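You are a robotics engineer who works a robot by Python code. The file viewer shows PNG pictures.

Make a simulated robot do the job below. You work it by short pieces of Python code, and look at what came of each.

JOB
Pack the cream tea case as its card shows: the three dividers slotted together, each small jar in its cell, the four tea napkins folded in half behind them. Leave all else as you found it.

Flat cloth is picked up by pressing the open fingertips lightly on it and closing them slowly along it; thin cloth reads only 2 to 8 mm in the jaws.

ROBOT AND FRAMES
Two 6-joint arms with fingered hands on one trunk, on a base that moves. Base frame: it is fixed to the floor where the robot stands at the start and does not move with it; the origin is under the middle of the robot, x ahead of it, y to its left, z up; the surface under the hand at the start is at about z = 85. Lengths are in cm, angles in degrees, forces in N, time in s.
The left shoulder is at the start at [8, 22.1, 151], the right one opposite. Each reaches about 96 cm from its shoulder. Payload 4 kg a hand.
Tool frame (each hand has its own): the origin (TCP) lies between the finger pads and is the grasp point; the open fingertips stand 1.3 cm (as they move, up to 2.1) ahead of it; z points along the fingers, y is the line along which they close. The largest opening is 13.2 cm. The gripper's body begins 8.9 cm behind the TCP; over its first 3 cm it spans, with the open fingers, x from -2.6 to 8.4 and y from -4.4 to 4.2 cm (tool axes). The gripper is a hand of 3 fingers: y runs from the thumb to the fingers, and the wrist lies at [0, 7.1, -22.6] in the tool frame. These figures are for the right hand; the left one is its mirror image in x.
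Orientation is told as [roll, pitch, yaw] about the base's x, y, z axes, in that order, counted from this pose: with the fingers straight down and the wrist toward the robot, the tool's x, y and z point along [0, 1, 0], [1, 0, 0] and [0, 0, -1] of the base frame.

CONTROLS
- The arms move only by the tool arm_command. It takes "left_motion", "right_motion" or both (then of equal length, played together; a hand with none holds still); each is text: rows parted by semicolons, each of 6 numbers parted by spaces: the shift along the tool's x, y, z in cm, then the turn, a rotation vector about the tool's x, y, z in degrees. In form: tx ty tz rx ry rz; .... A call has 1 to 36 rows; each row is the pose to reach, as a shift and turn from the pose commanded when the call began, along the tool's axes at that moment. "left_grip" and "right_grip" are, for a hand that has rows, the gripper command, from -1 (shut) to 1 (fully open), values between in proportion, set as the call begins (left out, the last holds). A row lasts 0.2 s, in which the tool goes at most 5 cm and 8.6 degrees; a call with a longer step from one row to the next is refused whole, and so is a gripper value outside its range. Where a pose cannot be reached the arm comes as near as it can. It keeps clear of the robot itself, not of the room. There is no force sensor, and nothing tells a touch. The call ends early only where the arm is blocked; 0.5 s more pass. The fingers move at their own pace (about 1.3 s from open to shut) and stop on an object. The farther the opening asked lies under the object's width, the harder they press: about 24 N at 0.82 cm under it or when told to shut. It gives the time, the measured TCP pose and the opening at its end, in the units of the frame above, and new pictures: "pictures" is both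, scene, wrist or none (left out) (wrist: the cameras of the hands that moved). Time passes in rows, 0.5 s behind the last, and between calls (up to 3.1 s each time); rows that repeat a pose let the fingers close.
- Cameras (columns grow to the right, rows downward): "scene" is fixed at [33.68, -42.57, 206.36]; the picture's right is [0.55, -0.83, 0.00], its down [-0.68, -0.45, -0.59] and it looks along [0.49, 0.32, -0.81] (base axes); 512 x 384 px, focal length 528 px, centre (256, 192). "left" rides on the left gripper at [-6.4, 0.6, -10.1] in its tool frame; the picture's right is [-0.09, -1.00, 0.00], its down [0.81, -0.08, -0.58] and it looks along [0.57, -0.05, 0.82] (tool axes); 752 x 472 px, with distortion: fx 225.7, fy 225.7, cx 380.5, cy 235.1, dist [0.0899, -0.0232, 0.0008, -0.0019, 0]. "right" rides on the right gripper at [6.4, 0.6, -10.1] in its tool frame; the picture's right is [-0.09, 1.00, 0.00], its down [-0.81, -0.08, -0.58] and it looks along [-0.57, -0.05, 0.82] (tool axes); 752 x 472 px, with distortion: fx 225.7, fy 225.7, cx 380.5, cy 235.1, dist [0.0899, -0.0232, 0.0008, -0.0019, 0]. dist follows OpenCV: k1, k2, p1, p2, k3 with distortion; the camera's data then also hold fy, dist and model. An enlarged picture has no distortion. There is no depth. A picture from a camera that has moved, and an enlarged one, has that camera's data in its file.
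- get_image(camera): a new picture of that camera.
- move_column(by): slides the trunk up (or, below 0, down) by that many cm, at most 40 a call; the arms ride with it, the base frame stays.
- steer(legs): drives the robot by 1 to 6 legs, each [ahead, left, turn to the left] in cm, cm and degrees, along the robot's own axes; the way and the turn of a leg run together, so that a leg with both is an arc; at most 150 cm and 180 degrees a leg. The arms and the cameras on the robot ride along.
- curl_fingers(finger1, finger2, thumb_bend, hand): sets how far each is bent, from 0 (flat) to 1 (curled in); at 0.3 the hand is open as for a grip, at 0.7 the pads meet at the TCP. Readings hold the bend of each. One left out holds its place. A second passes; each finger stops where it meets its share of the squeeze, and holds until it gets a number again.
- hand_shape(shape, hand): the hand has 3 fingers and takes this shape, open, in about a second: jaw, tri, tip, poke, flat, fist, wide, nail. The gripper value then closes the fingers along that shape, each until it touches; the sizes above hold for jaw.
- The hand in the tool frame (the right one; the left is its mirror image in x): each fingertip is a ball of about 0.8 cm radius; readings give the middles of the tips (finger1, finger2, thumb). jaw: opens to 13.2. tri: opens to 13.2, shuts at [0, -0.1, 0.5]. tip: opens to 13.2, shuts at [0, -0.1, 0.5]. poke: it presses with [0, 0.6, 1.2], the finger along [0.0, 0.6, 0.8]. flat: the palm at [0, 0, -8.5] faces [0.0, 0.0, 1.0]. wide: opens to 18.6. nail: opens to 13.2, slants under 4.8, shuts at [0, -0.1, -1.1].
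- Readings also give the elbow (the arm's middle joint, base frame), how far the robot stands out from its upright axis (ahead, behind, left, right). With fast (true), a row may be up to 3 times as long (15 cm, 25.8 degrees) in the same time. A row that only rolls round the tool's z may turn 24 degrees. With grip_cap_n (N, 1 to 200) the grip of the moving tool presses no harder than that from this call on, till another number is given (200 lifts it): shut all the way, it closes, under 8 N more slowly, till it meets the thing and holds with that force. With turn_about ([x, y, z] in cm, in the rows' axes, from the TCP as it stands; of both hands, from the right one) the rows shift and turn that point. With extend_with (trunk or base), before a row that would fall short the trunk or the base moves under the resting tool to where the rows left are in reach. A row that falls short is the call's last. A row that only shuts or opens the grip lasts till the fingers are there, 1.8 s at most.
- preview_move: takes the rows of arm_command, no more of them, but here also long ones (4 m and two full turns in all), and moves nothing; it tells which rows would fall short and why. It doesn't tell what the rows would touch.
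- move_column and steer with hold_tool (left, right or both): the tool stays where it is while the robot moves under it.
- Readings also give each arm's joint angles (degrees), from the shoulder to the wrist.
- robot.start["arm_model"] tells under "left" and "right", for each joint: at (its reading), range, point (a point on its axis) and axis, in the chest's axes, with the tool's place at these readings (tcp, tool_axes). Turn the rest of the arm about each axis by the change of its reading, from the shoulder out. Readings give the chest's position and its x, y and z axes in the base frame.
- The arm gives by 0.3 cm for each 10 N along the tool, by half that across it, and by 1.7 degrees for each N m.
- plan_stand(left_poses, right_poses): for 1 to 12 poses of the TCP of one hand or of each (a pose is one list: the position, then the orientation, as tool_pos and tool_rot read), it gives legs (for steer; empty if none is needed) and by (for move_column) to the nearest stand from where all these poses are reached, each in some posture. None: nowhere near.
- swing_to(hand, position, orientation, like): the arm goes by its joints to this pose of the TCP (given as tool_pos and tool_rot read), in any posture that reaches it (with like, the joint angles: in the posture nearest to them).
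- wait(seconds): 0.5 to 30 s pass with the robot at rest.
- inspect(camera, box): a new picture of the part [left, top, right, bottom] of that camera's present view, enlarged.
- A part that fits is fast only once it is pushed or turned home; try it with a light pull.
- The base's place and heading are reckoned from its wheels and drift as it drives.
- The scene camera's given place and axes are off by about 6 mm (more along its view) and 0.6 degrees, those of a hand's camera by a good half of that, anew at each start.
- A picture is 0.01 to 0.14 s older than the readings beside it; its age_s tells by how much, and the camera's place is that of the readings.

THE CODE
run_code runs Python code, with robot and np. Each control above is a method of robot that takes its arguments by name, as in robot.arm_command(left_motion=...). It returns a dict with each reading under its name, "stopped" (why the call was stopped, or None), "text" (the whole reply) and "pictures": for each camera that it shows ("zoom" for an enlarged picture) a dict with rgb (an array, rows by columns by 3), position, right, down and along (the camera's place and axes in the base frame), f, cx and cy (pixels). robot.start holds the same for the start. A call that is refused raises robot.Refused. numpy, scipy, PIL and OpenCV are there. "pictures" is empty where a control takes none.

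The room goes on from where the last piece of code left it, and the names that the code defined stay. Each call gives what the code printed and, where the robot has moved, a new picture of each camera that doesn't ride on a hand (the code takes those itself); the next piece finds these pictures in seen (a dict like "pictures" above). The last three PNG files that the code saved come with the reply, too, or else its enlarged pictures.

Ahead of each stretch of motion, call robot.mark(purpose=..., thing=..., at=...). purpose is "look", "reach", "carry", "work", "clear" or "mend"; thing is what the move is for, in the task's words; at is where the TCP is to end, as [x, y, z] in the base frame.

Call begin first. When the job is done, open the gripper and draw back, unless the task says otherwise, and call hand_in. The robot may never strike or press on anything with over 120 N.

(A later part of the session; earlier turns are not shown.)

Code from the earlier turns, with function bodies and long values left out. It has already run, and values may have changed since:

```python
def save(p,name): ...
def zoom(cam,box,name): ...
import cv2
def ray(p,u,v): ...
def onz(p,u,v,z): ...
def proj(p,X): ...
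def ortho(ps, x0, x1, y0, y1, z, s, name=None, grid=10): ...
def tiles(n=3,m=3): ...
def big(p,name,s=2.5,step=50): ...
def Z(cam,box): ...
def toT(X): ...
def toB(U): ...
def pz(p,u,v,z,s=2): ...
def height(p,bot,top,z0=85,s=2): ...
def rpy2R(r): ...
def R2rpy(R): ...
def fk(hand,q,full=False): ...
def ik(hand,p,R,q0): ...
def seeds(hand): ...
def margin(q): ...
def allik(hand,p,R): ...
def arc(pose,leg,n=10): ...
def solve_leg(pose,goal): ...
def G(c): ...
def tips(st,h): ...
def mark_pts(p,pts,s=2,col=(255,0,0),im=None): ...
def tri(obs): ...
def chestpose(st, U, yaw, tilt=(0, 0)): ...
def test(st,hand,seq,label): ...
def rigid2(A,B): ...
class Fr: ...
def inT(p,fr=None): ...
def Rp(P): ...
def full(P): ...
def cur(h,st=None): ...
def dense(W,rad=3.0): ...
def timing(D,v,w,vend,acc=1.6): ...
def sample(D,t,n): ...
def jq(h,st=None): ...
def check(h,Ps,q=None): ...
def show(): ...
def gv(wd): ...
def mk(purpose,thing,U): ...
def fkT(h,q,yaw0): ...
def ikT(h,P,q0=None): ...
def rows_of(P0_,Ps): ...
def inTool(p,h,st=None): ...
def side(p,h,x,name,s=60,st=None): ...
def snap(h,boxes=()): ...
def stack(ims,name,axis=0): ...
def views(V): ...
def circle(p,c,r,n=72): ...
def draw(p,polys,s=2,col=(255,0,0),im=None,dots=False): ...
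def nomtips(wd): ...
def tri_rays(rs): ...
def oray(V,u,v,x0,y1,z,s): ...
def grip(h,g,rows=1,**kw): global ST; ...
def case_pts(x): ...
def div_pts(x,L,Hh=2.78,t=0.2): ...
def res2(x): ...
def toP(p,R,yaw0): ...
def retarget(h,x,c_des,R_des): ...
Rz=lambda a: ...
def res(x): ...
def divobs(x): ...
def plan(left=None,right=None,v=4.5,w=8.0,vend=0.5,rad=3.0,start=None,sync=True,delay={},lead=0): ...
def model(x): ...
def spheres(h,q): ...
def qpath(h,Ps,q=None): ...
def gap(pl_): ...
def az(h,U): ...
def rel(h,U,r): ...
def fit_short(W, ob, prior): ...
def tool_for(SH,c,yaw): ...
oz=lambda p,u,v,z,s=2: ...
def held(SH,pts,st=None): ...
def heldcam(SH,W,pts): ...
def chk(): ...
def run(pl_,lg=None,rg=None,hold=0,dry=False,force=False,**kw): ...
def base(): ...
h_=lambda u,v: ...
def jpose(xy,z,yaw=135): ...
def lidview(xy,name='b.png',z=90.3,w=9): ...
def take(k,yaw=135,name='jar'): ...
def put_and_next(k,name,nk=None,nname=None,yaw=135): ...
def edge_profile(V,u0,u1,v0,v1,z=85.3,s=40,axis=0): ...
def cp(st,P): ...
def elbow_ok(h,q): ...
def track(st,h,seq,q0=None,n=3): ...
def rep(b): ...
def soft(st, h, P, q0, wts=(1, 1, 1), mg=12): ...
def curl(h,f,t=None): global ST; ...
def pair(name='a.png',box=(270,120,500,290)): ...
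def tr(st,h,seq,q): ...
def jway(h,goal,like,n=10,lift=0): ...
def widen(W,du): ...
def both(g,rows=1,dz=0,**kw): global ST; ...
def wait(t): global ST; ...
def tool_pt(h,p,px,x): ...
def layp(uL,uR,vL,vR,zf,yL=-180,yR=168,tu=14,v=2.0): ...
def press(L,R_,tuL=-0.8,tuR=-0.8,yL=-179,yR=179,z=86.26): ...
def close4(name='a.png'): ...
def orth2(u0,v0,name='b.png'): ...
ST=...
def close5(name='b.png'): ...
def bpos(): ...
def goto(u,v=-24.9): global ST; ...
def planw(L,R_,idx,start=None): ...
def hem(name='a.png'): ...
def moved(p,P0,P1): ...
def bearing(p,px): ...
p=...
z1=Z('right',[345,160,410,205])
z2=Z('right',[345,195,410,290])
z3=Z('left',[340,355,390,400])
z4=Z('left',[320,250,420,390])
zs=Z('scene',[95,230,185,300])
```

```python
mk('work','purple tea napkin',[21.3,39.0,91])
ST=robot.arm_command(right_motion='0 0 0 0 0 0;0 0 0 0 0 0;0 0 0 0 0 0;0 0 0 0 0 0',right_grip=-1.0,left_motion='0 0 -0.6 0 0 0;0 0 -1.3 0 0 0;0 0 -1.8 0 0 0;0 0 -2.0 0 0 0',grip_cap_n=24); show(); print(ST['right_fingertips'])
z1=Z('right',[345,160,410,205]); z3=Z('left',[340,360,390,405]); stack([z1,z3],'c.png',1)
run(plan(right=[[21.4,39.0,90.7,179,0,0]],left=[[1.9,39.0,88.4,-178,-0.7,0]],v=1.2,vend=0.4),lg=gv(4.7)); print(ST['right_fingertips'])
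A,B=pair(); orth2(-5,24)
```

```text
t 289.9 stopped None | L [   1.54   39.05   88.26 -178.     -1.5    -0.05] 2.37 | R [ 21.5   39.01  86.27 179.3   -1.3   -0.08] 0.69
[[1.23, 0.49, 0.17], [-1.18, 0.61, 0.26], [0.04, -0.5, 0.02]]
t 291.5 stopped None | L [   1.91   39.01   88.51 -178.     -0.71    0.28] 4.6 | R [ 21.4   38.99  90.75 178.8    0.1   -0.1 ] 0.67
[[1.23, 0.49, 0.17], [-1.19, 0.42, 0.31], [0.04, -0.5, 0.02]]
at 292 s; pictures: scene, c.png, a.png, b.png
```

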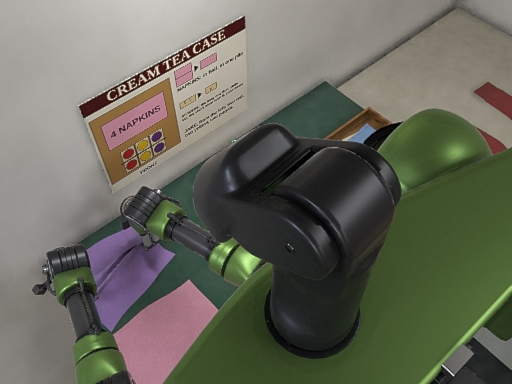

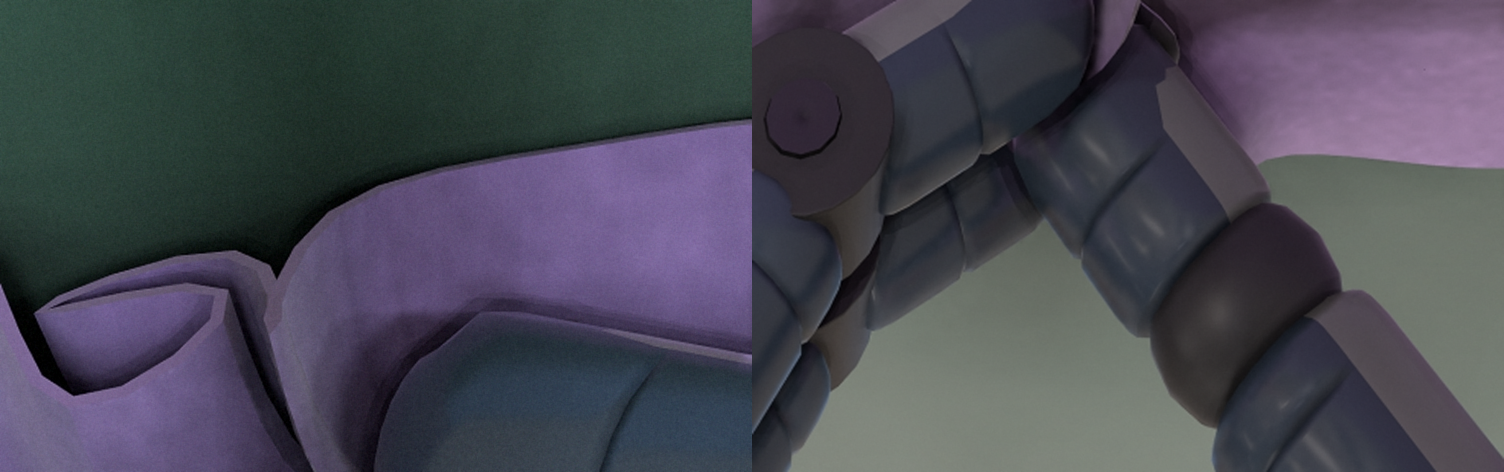

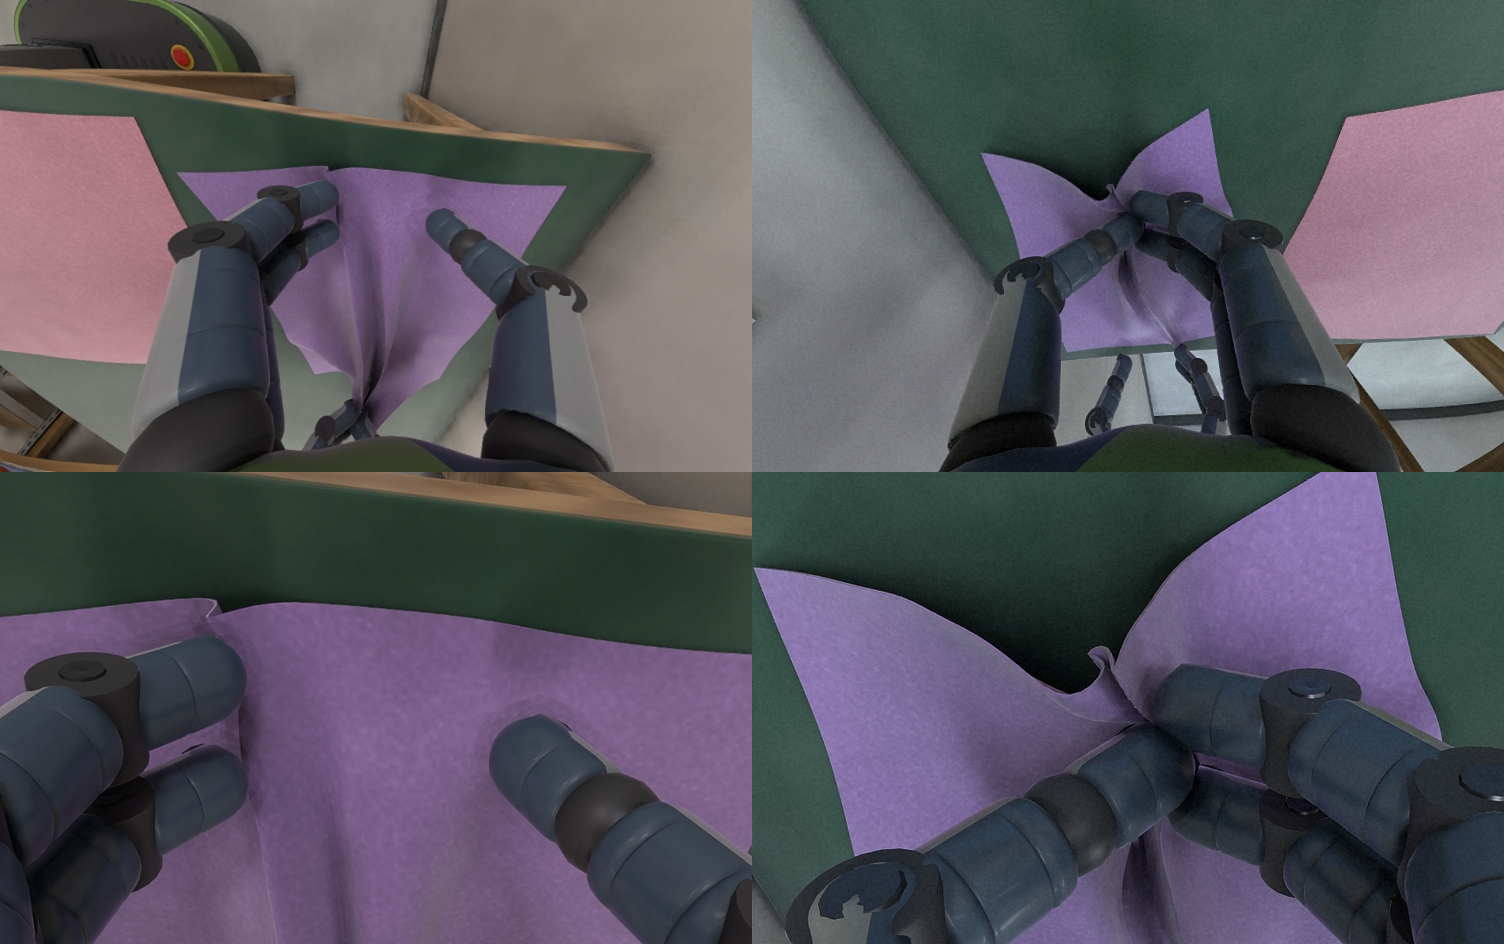

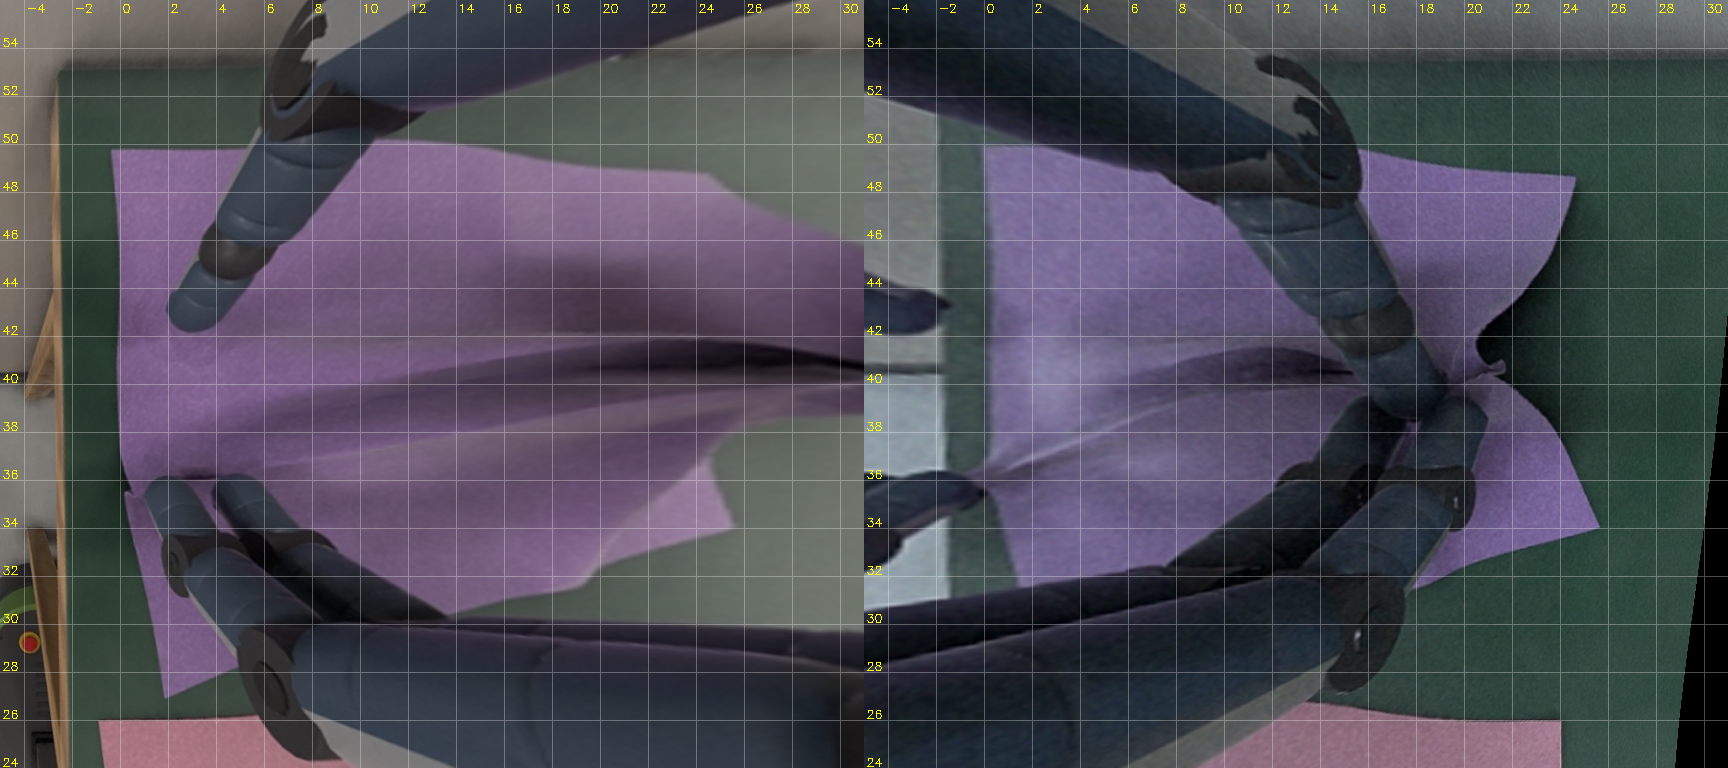

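```python
mk('mend','purple tea napkin',[21.5,32,90])
run(planw(None,[[21.5,40.4,88.6,179,0,0]],[3]))
run(planw(None,[[21.5,40.2,88.9,179,0,0],[21.5,39.0,90.8,179,-1,0],[21.5,34.5,90.8,179,-4,0],[21.5,32.0,89.5,179,-6,0]],[2,4,7,9]),rg=gv(3.4))
A,B=pair(box=(200,100,500,300)); orth2(-5,22)
```

```text
t 293.2 stopped None | L [   1.89   39.04   88.5  -178.     -0.71    0.28] 4.6 | R [ 21.5  40.4  88.6 178.8  -0.1  -0.2] 0.67
t 295.8 stopped None | L [   1.89   39.01   88.52 -178.     -0.71    0.28] 4.6 | R [ 21.56  32.    89.53 179.19  -6.     0.18] 3.36
at 296 s; pictures: scene, a.png, b.png
```

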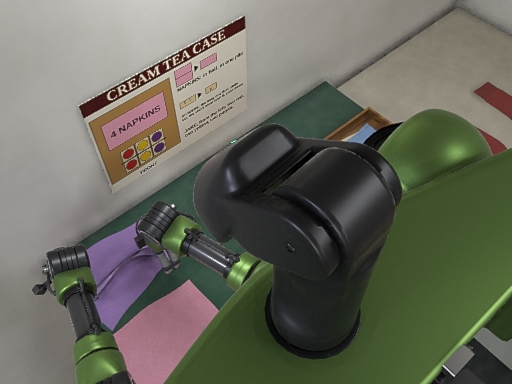

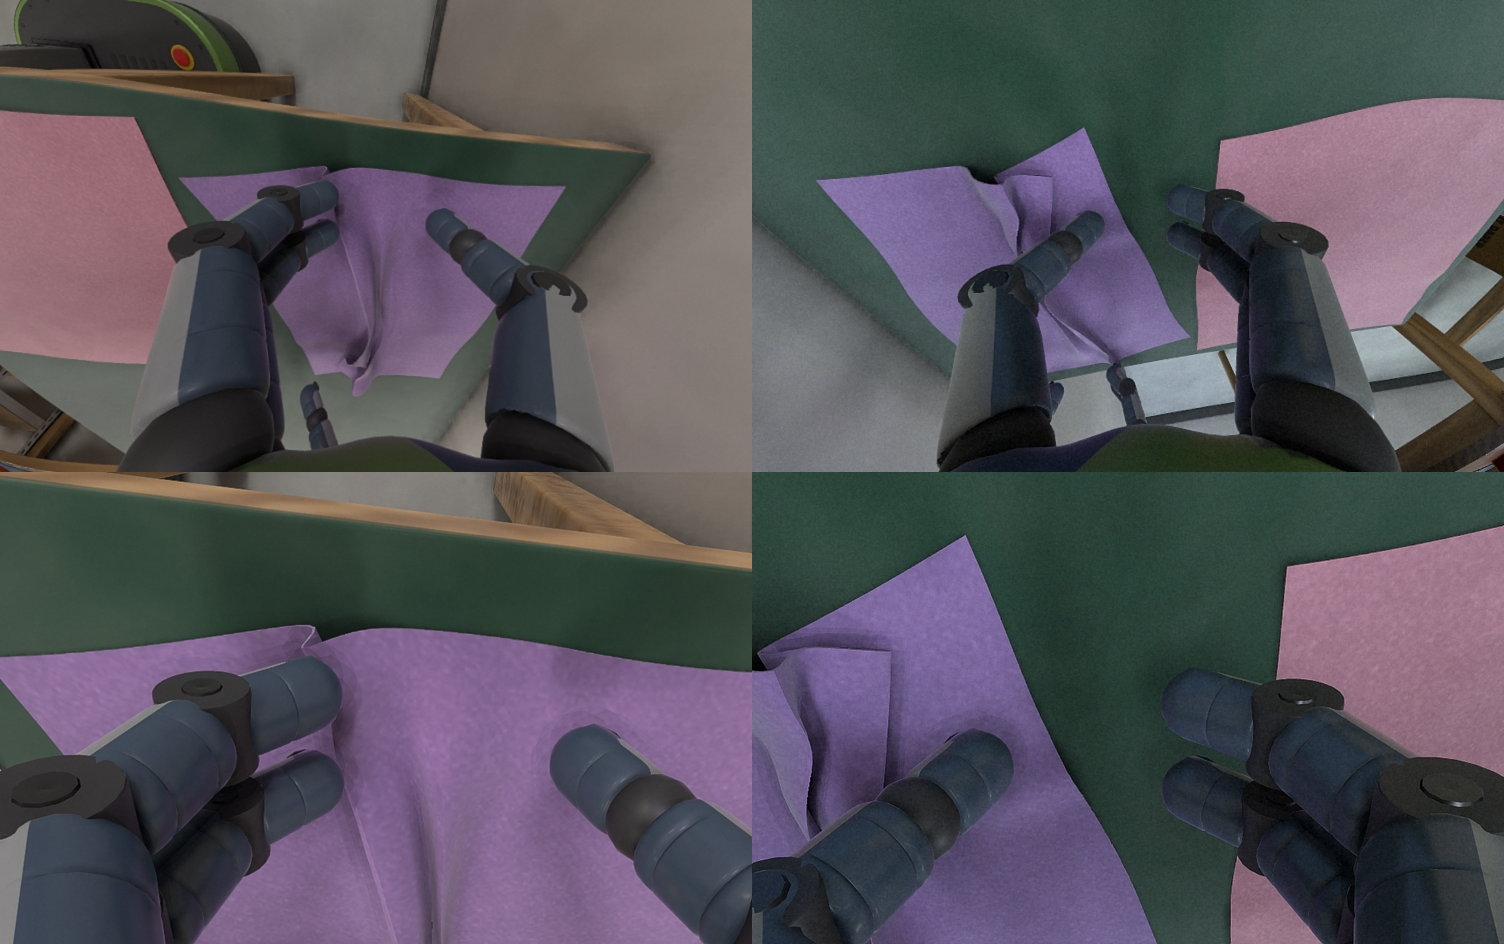

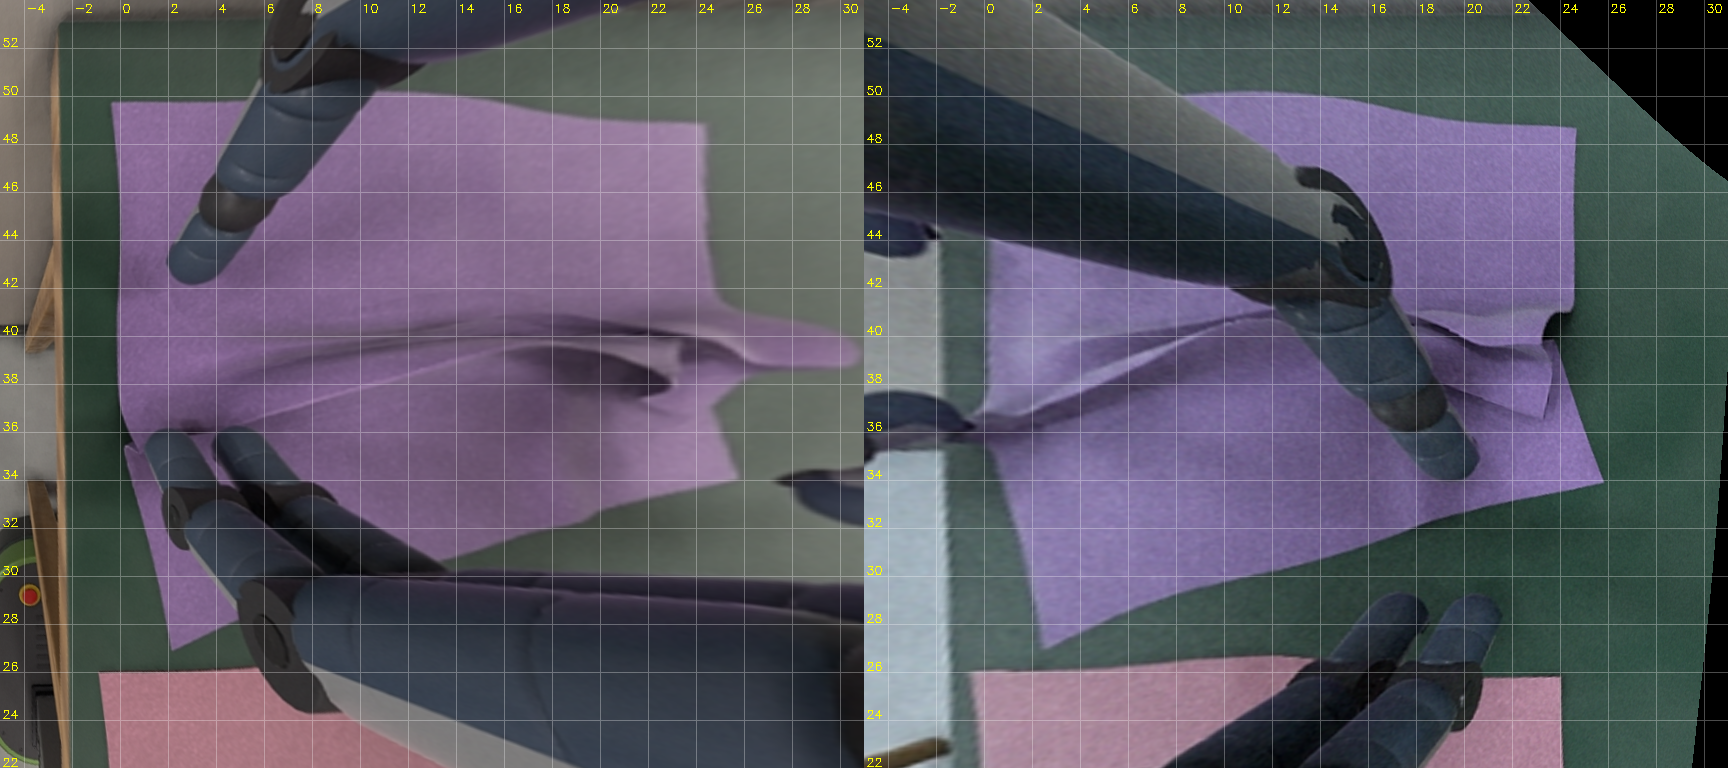

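```python
mk('reach','purple tea napkin',[21.8,39.6,87.4])
run(planw(None,[[21.6,34.5,90.4,179,-3,0],[21.8,39.6,90.2,179,0,0]],[2,5]))
z1=Z('right',[320,140,440,290]); z2=Z('left',[325,320,405,405]); stack([z1,z2],'a.png',1)
zs=Z('scene',[125,235,185,280]); big(zs,'b.png',2); orth2(-5,22,'c.png')
```

```text
t 297.4 stopped None | L [   1.88   39.02   88.5  -178.     -0.71    0.28] 4.6 | R [ 21.75  39.65  90.16 179.2   -0.2    0.  ] 3.36
at 297 s; pictures: scene, a.png, b.png, c.png
```

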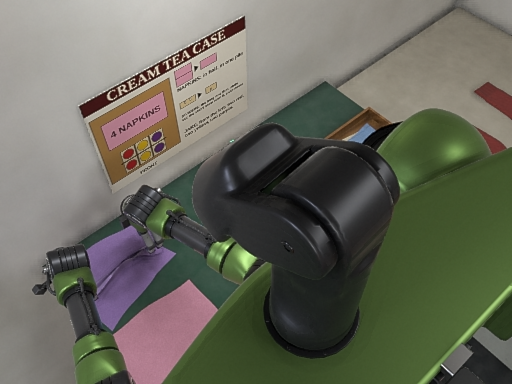

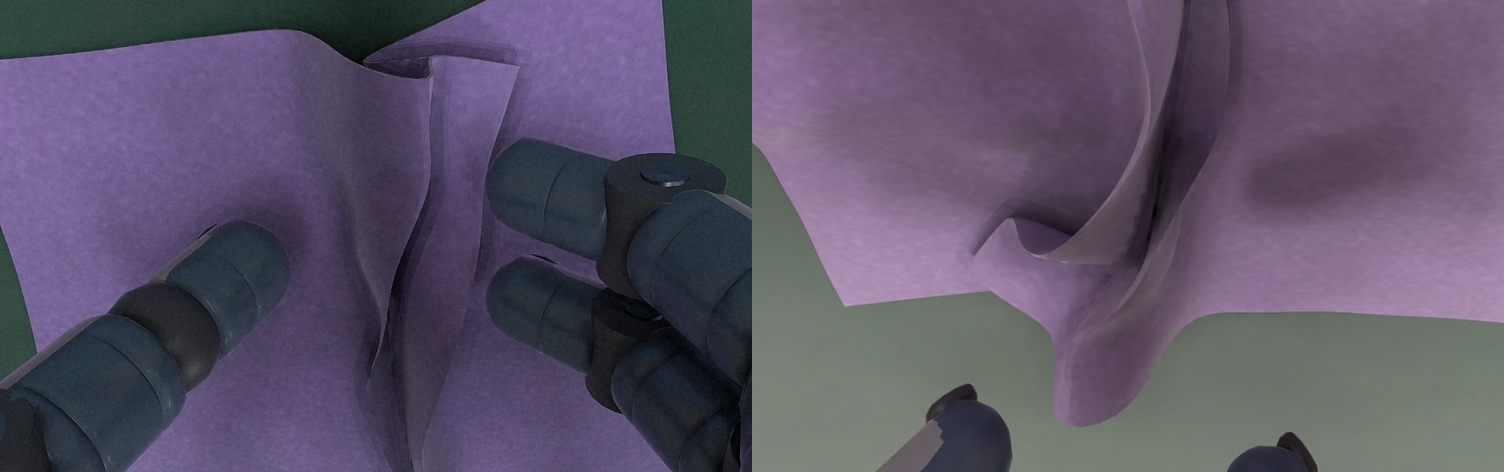

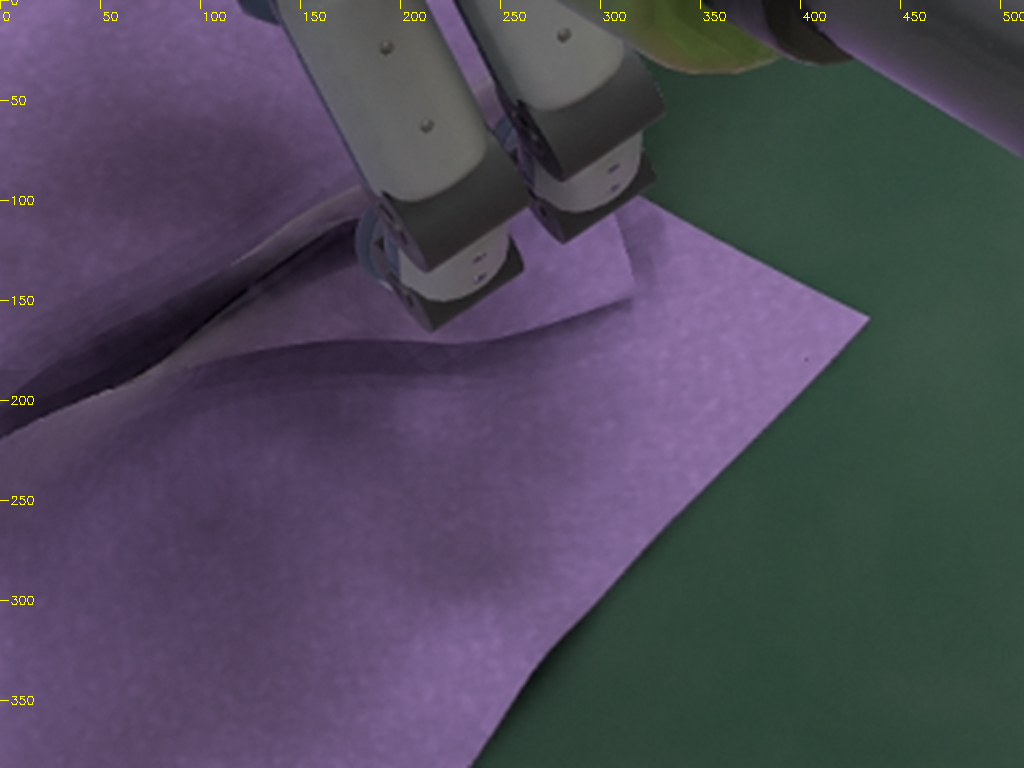

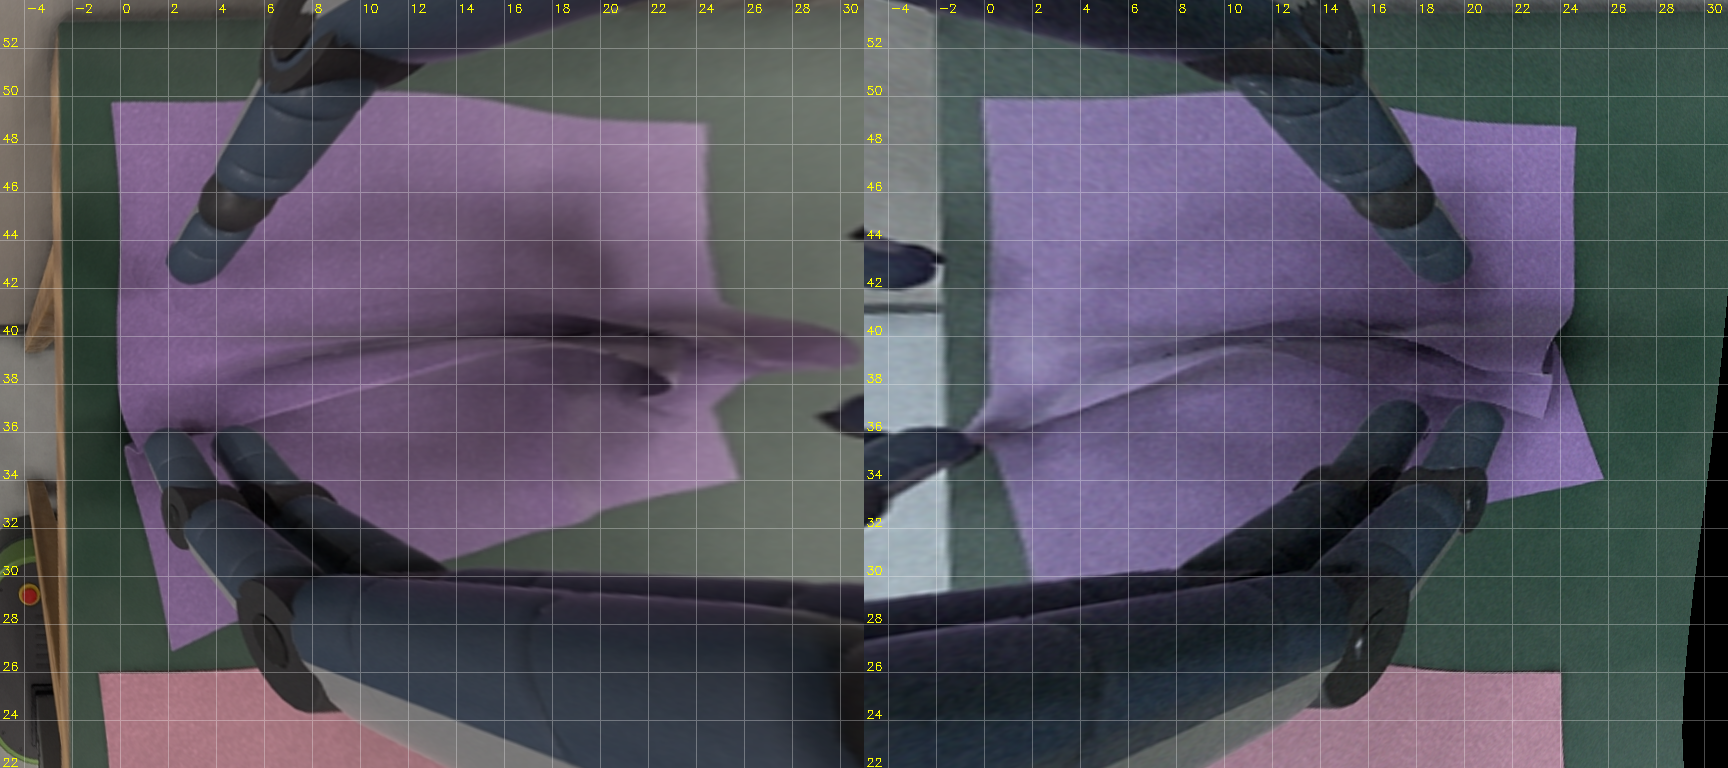

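```python
def sweep(p1,p2,u0,u1,v0,v1,zs,s=20,win=9):
    best=None; sc=[]
    for z_ in zs:
        a,b=[cv2.cvtColor(ortho([p],u0,u1,v0,v1,z_,s,None,grid=0),cv2.COLOR_RGB2GRAY).astype(np.float32) for p in (p1,p2)]
        a,b=[cv2.GaussianBlur(x,(0,0),1.0)-cv2.GaussianBlur(x,(0,0),5) for x in (a,b)]
        f=lambda x:cv2.GaussianBlur(x,(0,0),win/2)
        sc.append(f(a*b)/np.sqrt(f(a*a)*f(b*b)+1e-3))
    return np.array(sc)
p1=inT(B['z'][0]); p2=inT(Z('right',[320,140,440,290]))
zs_=np.arange(85,88.6,0.05)
sc=sweep(p1,p2,17,26,35,44,zs_)
ims=[]
for u in (19.5,21,22.5,23.6):
    c=int((u-17)*20); m=sc[:,::-1,c-3:c+4].mean(2)[::-1]
    im=cv2.applyColorMap(np.uint8(np.clip(m,0,1)*255),cv2.COLORMAP_INFERNO)[...,::-1]; im=cv2.resize(im,None,fx=4,fy=4,interpolation=cv2.INTER_LINEAR).copy()
    for v in range(35,44): cv2.line(im,((v-35)*80,0),((v-35)*80,8),(255,255,255),1); cv2.putText(im,str(v),((v-35)*80+2,20),0,0.5,(255,255,255),1)
    for z_ in (86,87,88): y=int((zs_[-1]-z_)/0.05*4); cv2.line(im,(0,y),(720,y),(90,90,90),1); cv2.putText(im,str(z_),(2,y),0,0.5,(255,255,255),1)
    cv2.putText(im,'u=%g'%u,(600,50),0,0.7,(0,255,0),1); ims.append(im)
stack([np.hstack(ims[:2]),np.hstack(ims[2:])],'a.png',0)
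```

```text
at 297 s; pictures: a.png
```

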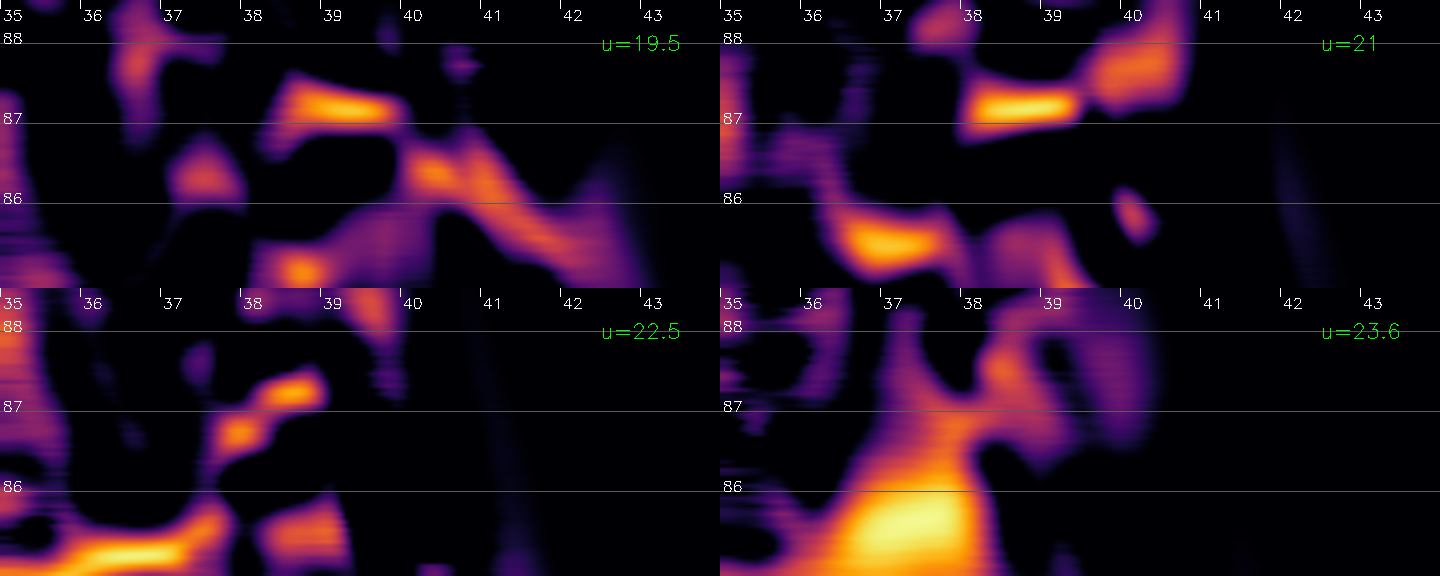

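```python
show()
mk('mend','purple tea napkin',[21.6,39.0,87.1])
W=[[21.6,38.9,88.2,179,-5,0],[21.6,38.85,86.62,179,-5,0],[21.6,38.9,86.6,179,-5,0],[21.6,40.55,86.6,179,-5,0],[21.6,40.5,87.4,179,-3,0],[21.6,39.1,87.2,179,0,0]]
run(planw(None,W,[3,6,7,11,13,16]),rg=gv(5.0)); print(ST['right_fingertips'])
z1=Z('right',[300,140,440,290]); z2=Z('left',[325,320,405,405]); stack([z1,z2],'a.png',1); orth2(-5,22,'c.png')
```

```text
t 297.4 stopped None | L [   1.88   39.02   88.5  -178.     -0.71    0.28] 4.6 | R [ 21.75  39.65  90.16 179.2   -0.2    0.  ] 3.36
t 301.1 stopped None | L [   1.9    39.     88.53 -178.     -0.71    0.28] 4.6 | R [ 21.66  39.09  87.23 178.8    0.3    0.19] 4.99
[[1.16, 3.29, 0.5], [-1.19, 3.31, 0.63], [-0.01, -3.52, 0.49]]
at 301 s; pictures: scene, a.png, c.png
```

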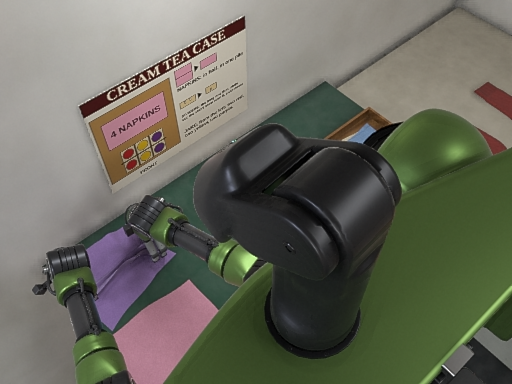

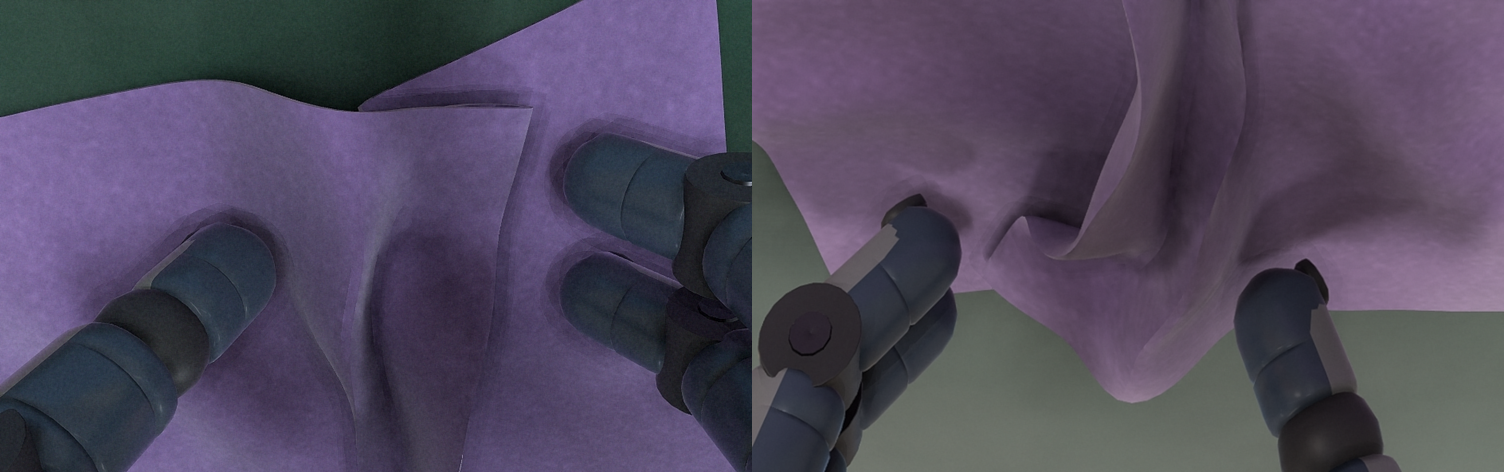

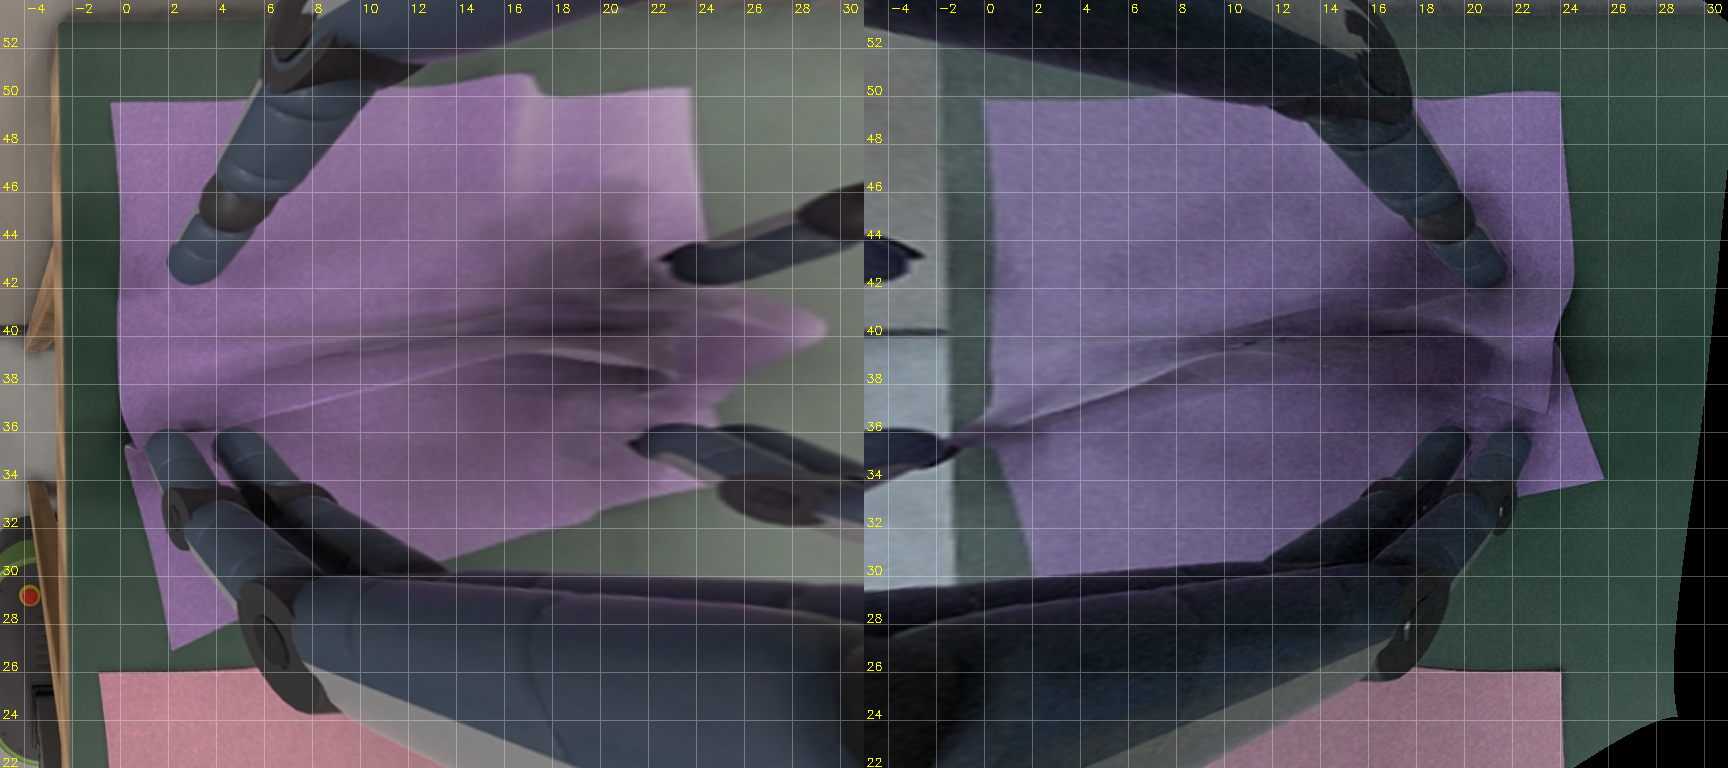

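```python
mk('reach','purple tea napkin',[21.8,39.55,86.5])
run(planw(None,[[21.7,39.3,88.6,179,-2,0]],[2]))
run(planw(None,[[21.8,39.6,88.6,179,-4.5,0],[21.8,39.6,87.6,179,-4.5,0],[21.8,39.6,86.5,179,-4.5,0]],[2,4,7]),rg=gv(2.15)); print(ST['right_fingertips'])
z1=Z('right',[320,150,430,260]); z2=Z('left',[335,335,405,405]); stack([z1,z2],'a.png',1); orth2(-5,22,'c.png')
```

```text
t 302.0 stopped None | L [   1.89   39.03   88.5  -178.     -0.71    0.28] 4.6 | R [ 21.66  39.3   88.55 178.9   -2.2   -0.16] 4.99
t 304.3 stopped None | L [   1.93   38.98   88.44 -178.     -0.71    0.28] 4.6 | R [ 21.77  39.64  86.65 178.9   -4.    -0.02] 2.05
[[1.22, 1.78, 0.44], [-1.18, 1.79, 0.53], [-0.02, -1.93, 0.33]]
at 304 s; pictures: scene, a.png, c.png
```

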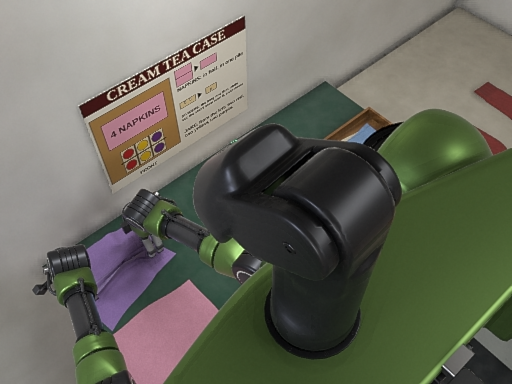

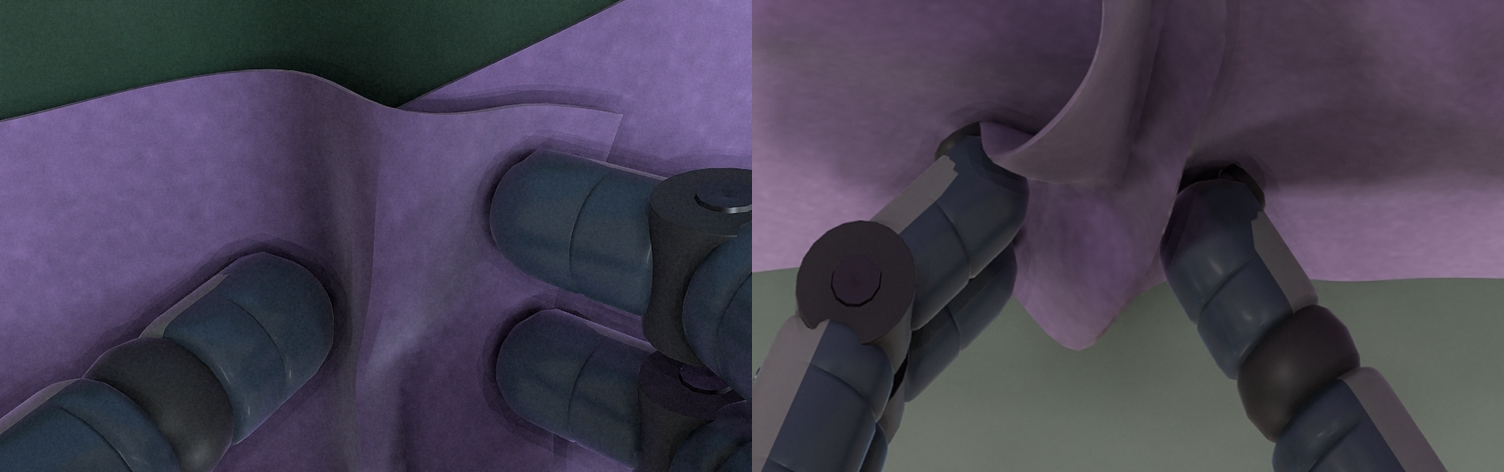

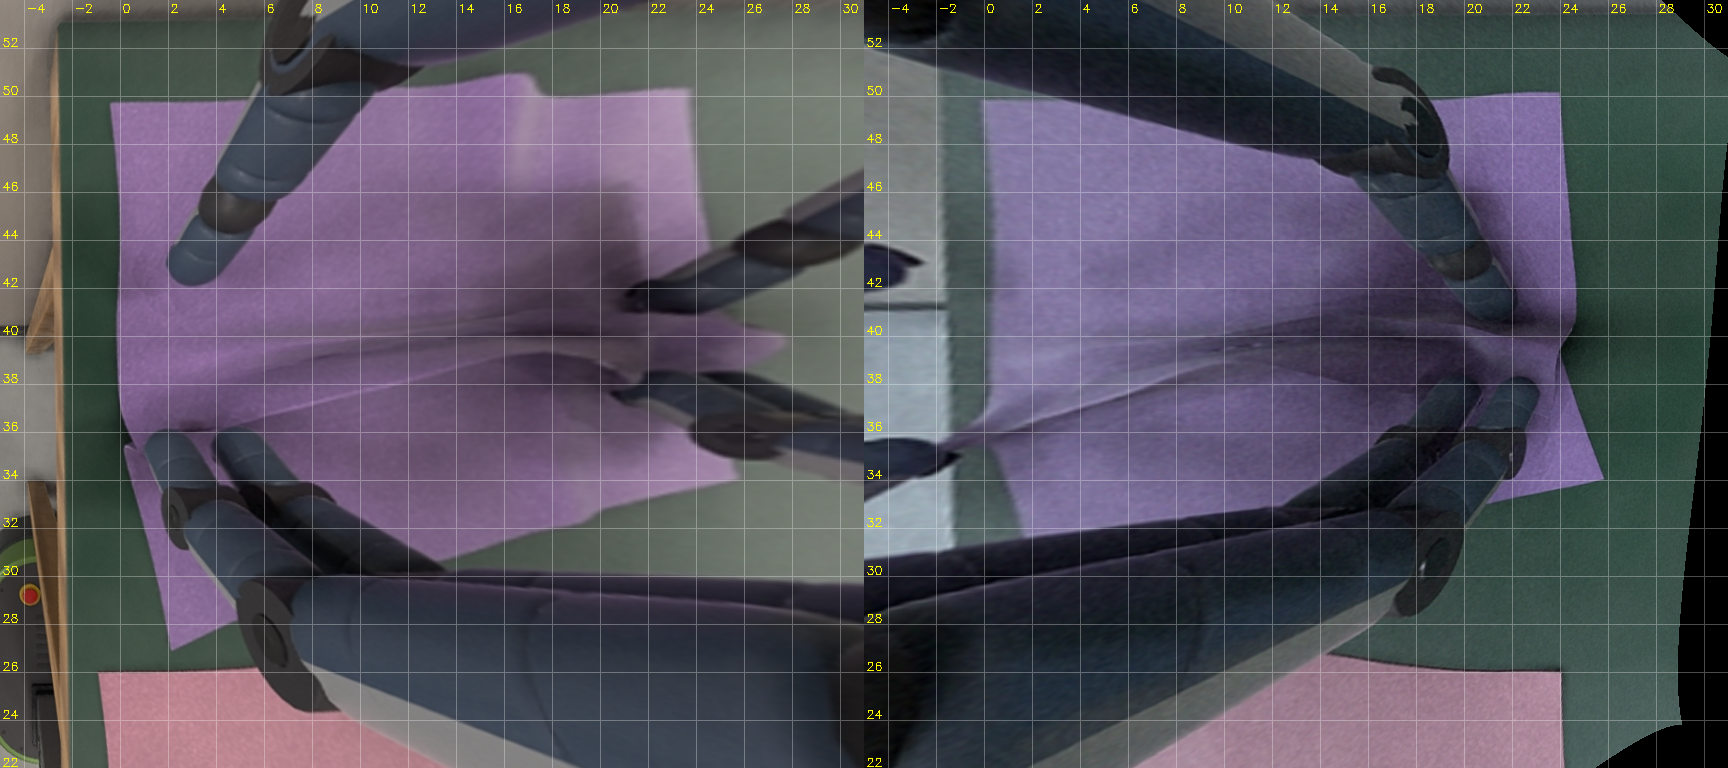

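```python
ST=robot.arm_command(right_motion='0 0 0.08 1.5 0 0;0 0 0.15 3 0 0;0 0 0.15 3 0 0;0 0 0.15 3 0 0',right_grip=-1.0,grip_cap_n=24); show(); print(ST['right_fingertips'])
z1=Z('right',[335,160,415,230]); z2=Z('left',[335,335,405,405]); stack([z1,z2],'c.png',1)
mk('work','purple tea napkin',[21.7,39.4,90.7])
run(planw(None,[[21.8,39.6,87.6,179,0,0],[21.7,39.4,90.7,179,0,0]],[3,7])); print(ST['right_fingertips'])
A,B=pair(); orth2(-5,22)
```

```text
t 305.7 stopped None | L [   1.91   38.98   88.45 -178.     -0.71    0.28] 4.6 | R [ 21.76  39.64  86.65 179.1   -1.3   -0.18] 0.0
[[1.16, 0.59, 0.58], [-1.2, 1.04, 0.6], [0.01, -0.6, 0.56]]
t 308.1 stopped None | L [   1.93   38.99   88.44 -178.     -0.71    0.28] 4.6 | R [ 21.76  39.31  90.41 179.1   -0.2    0.1 ] 0.0
[[1.16, 0.59, 0.58], [-1.22, 0.65, 0.44], [-0.01, -0.3, 0.29]]
at 308 s; pictures: scene, c.png, a.png, b.png
```

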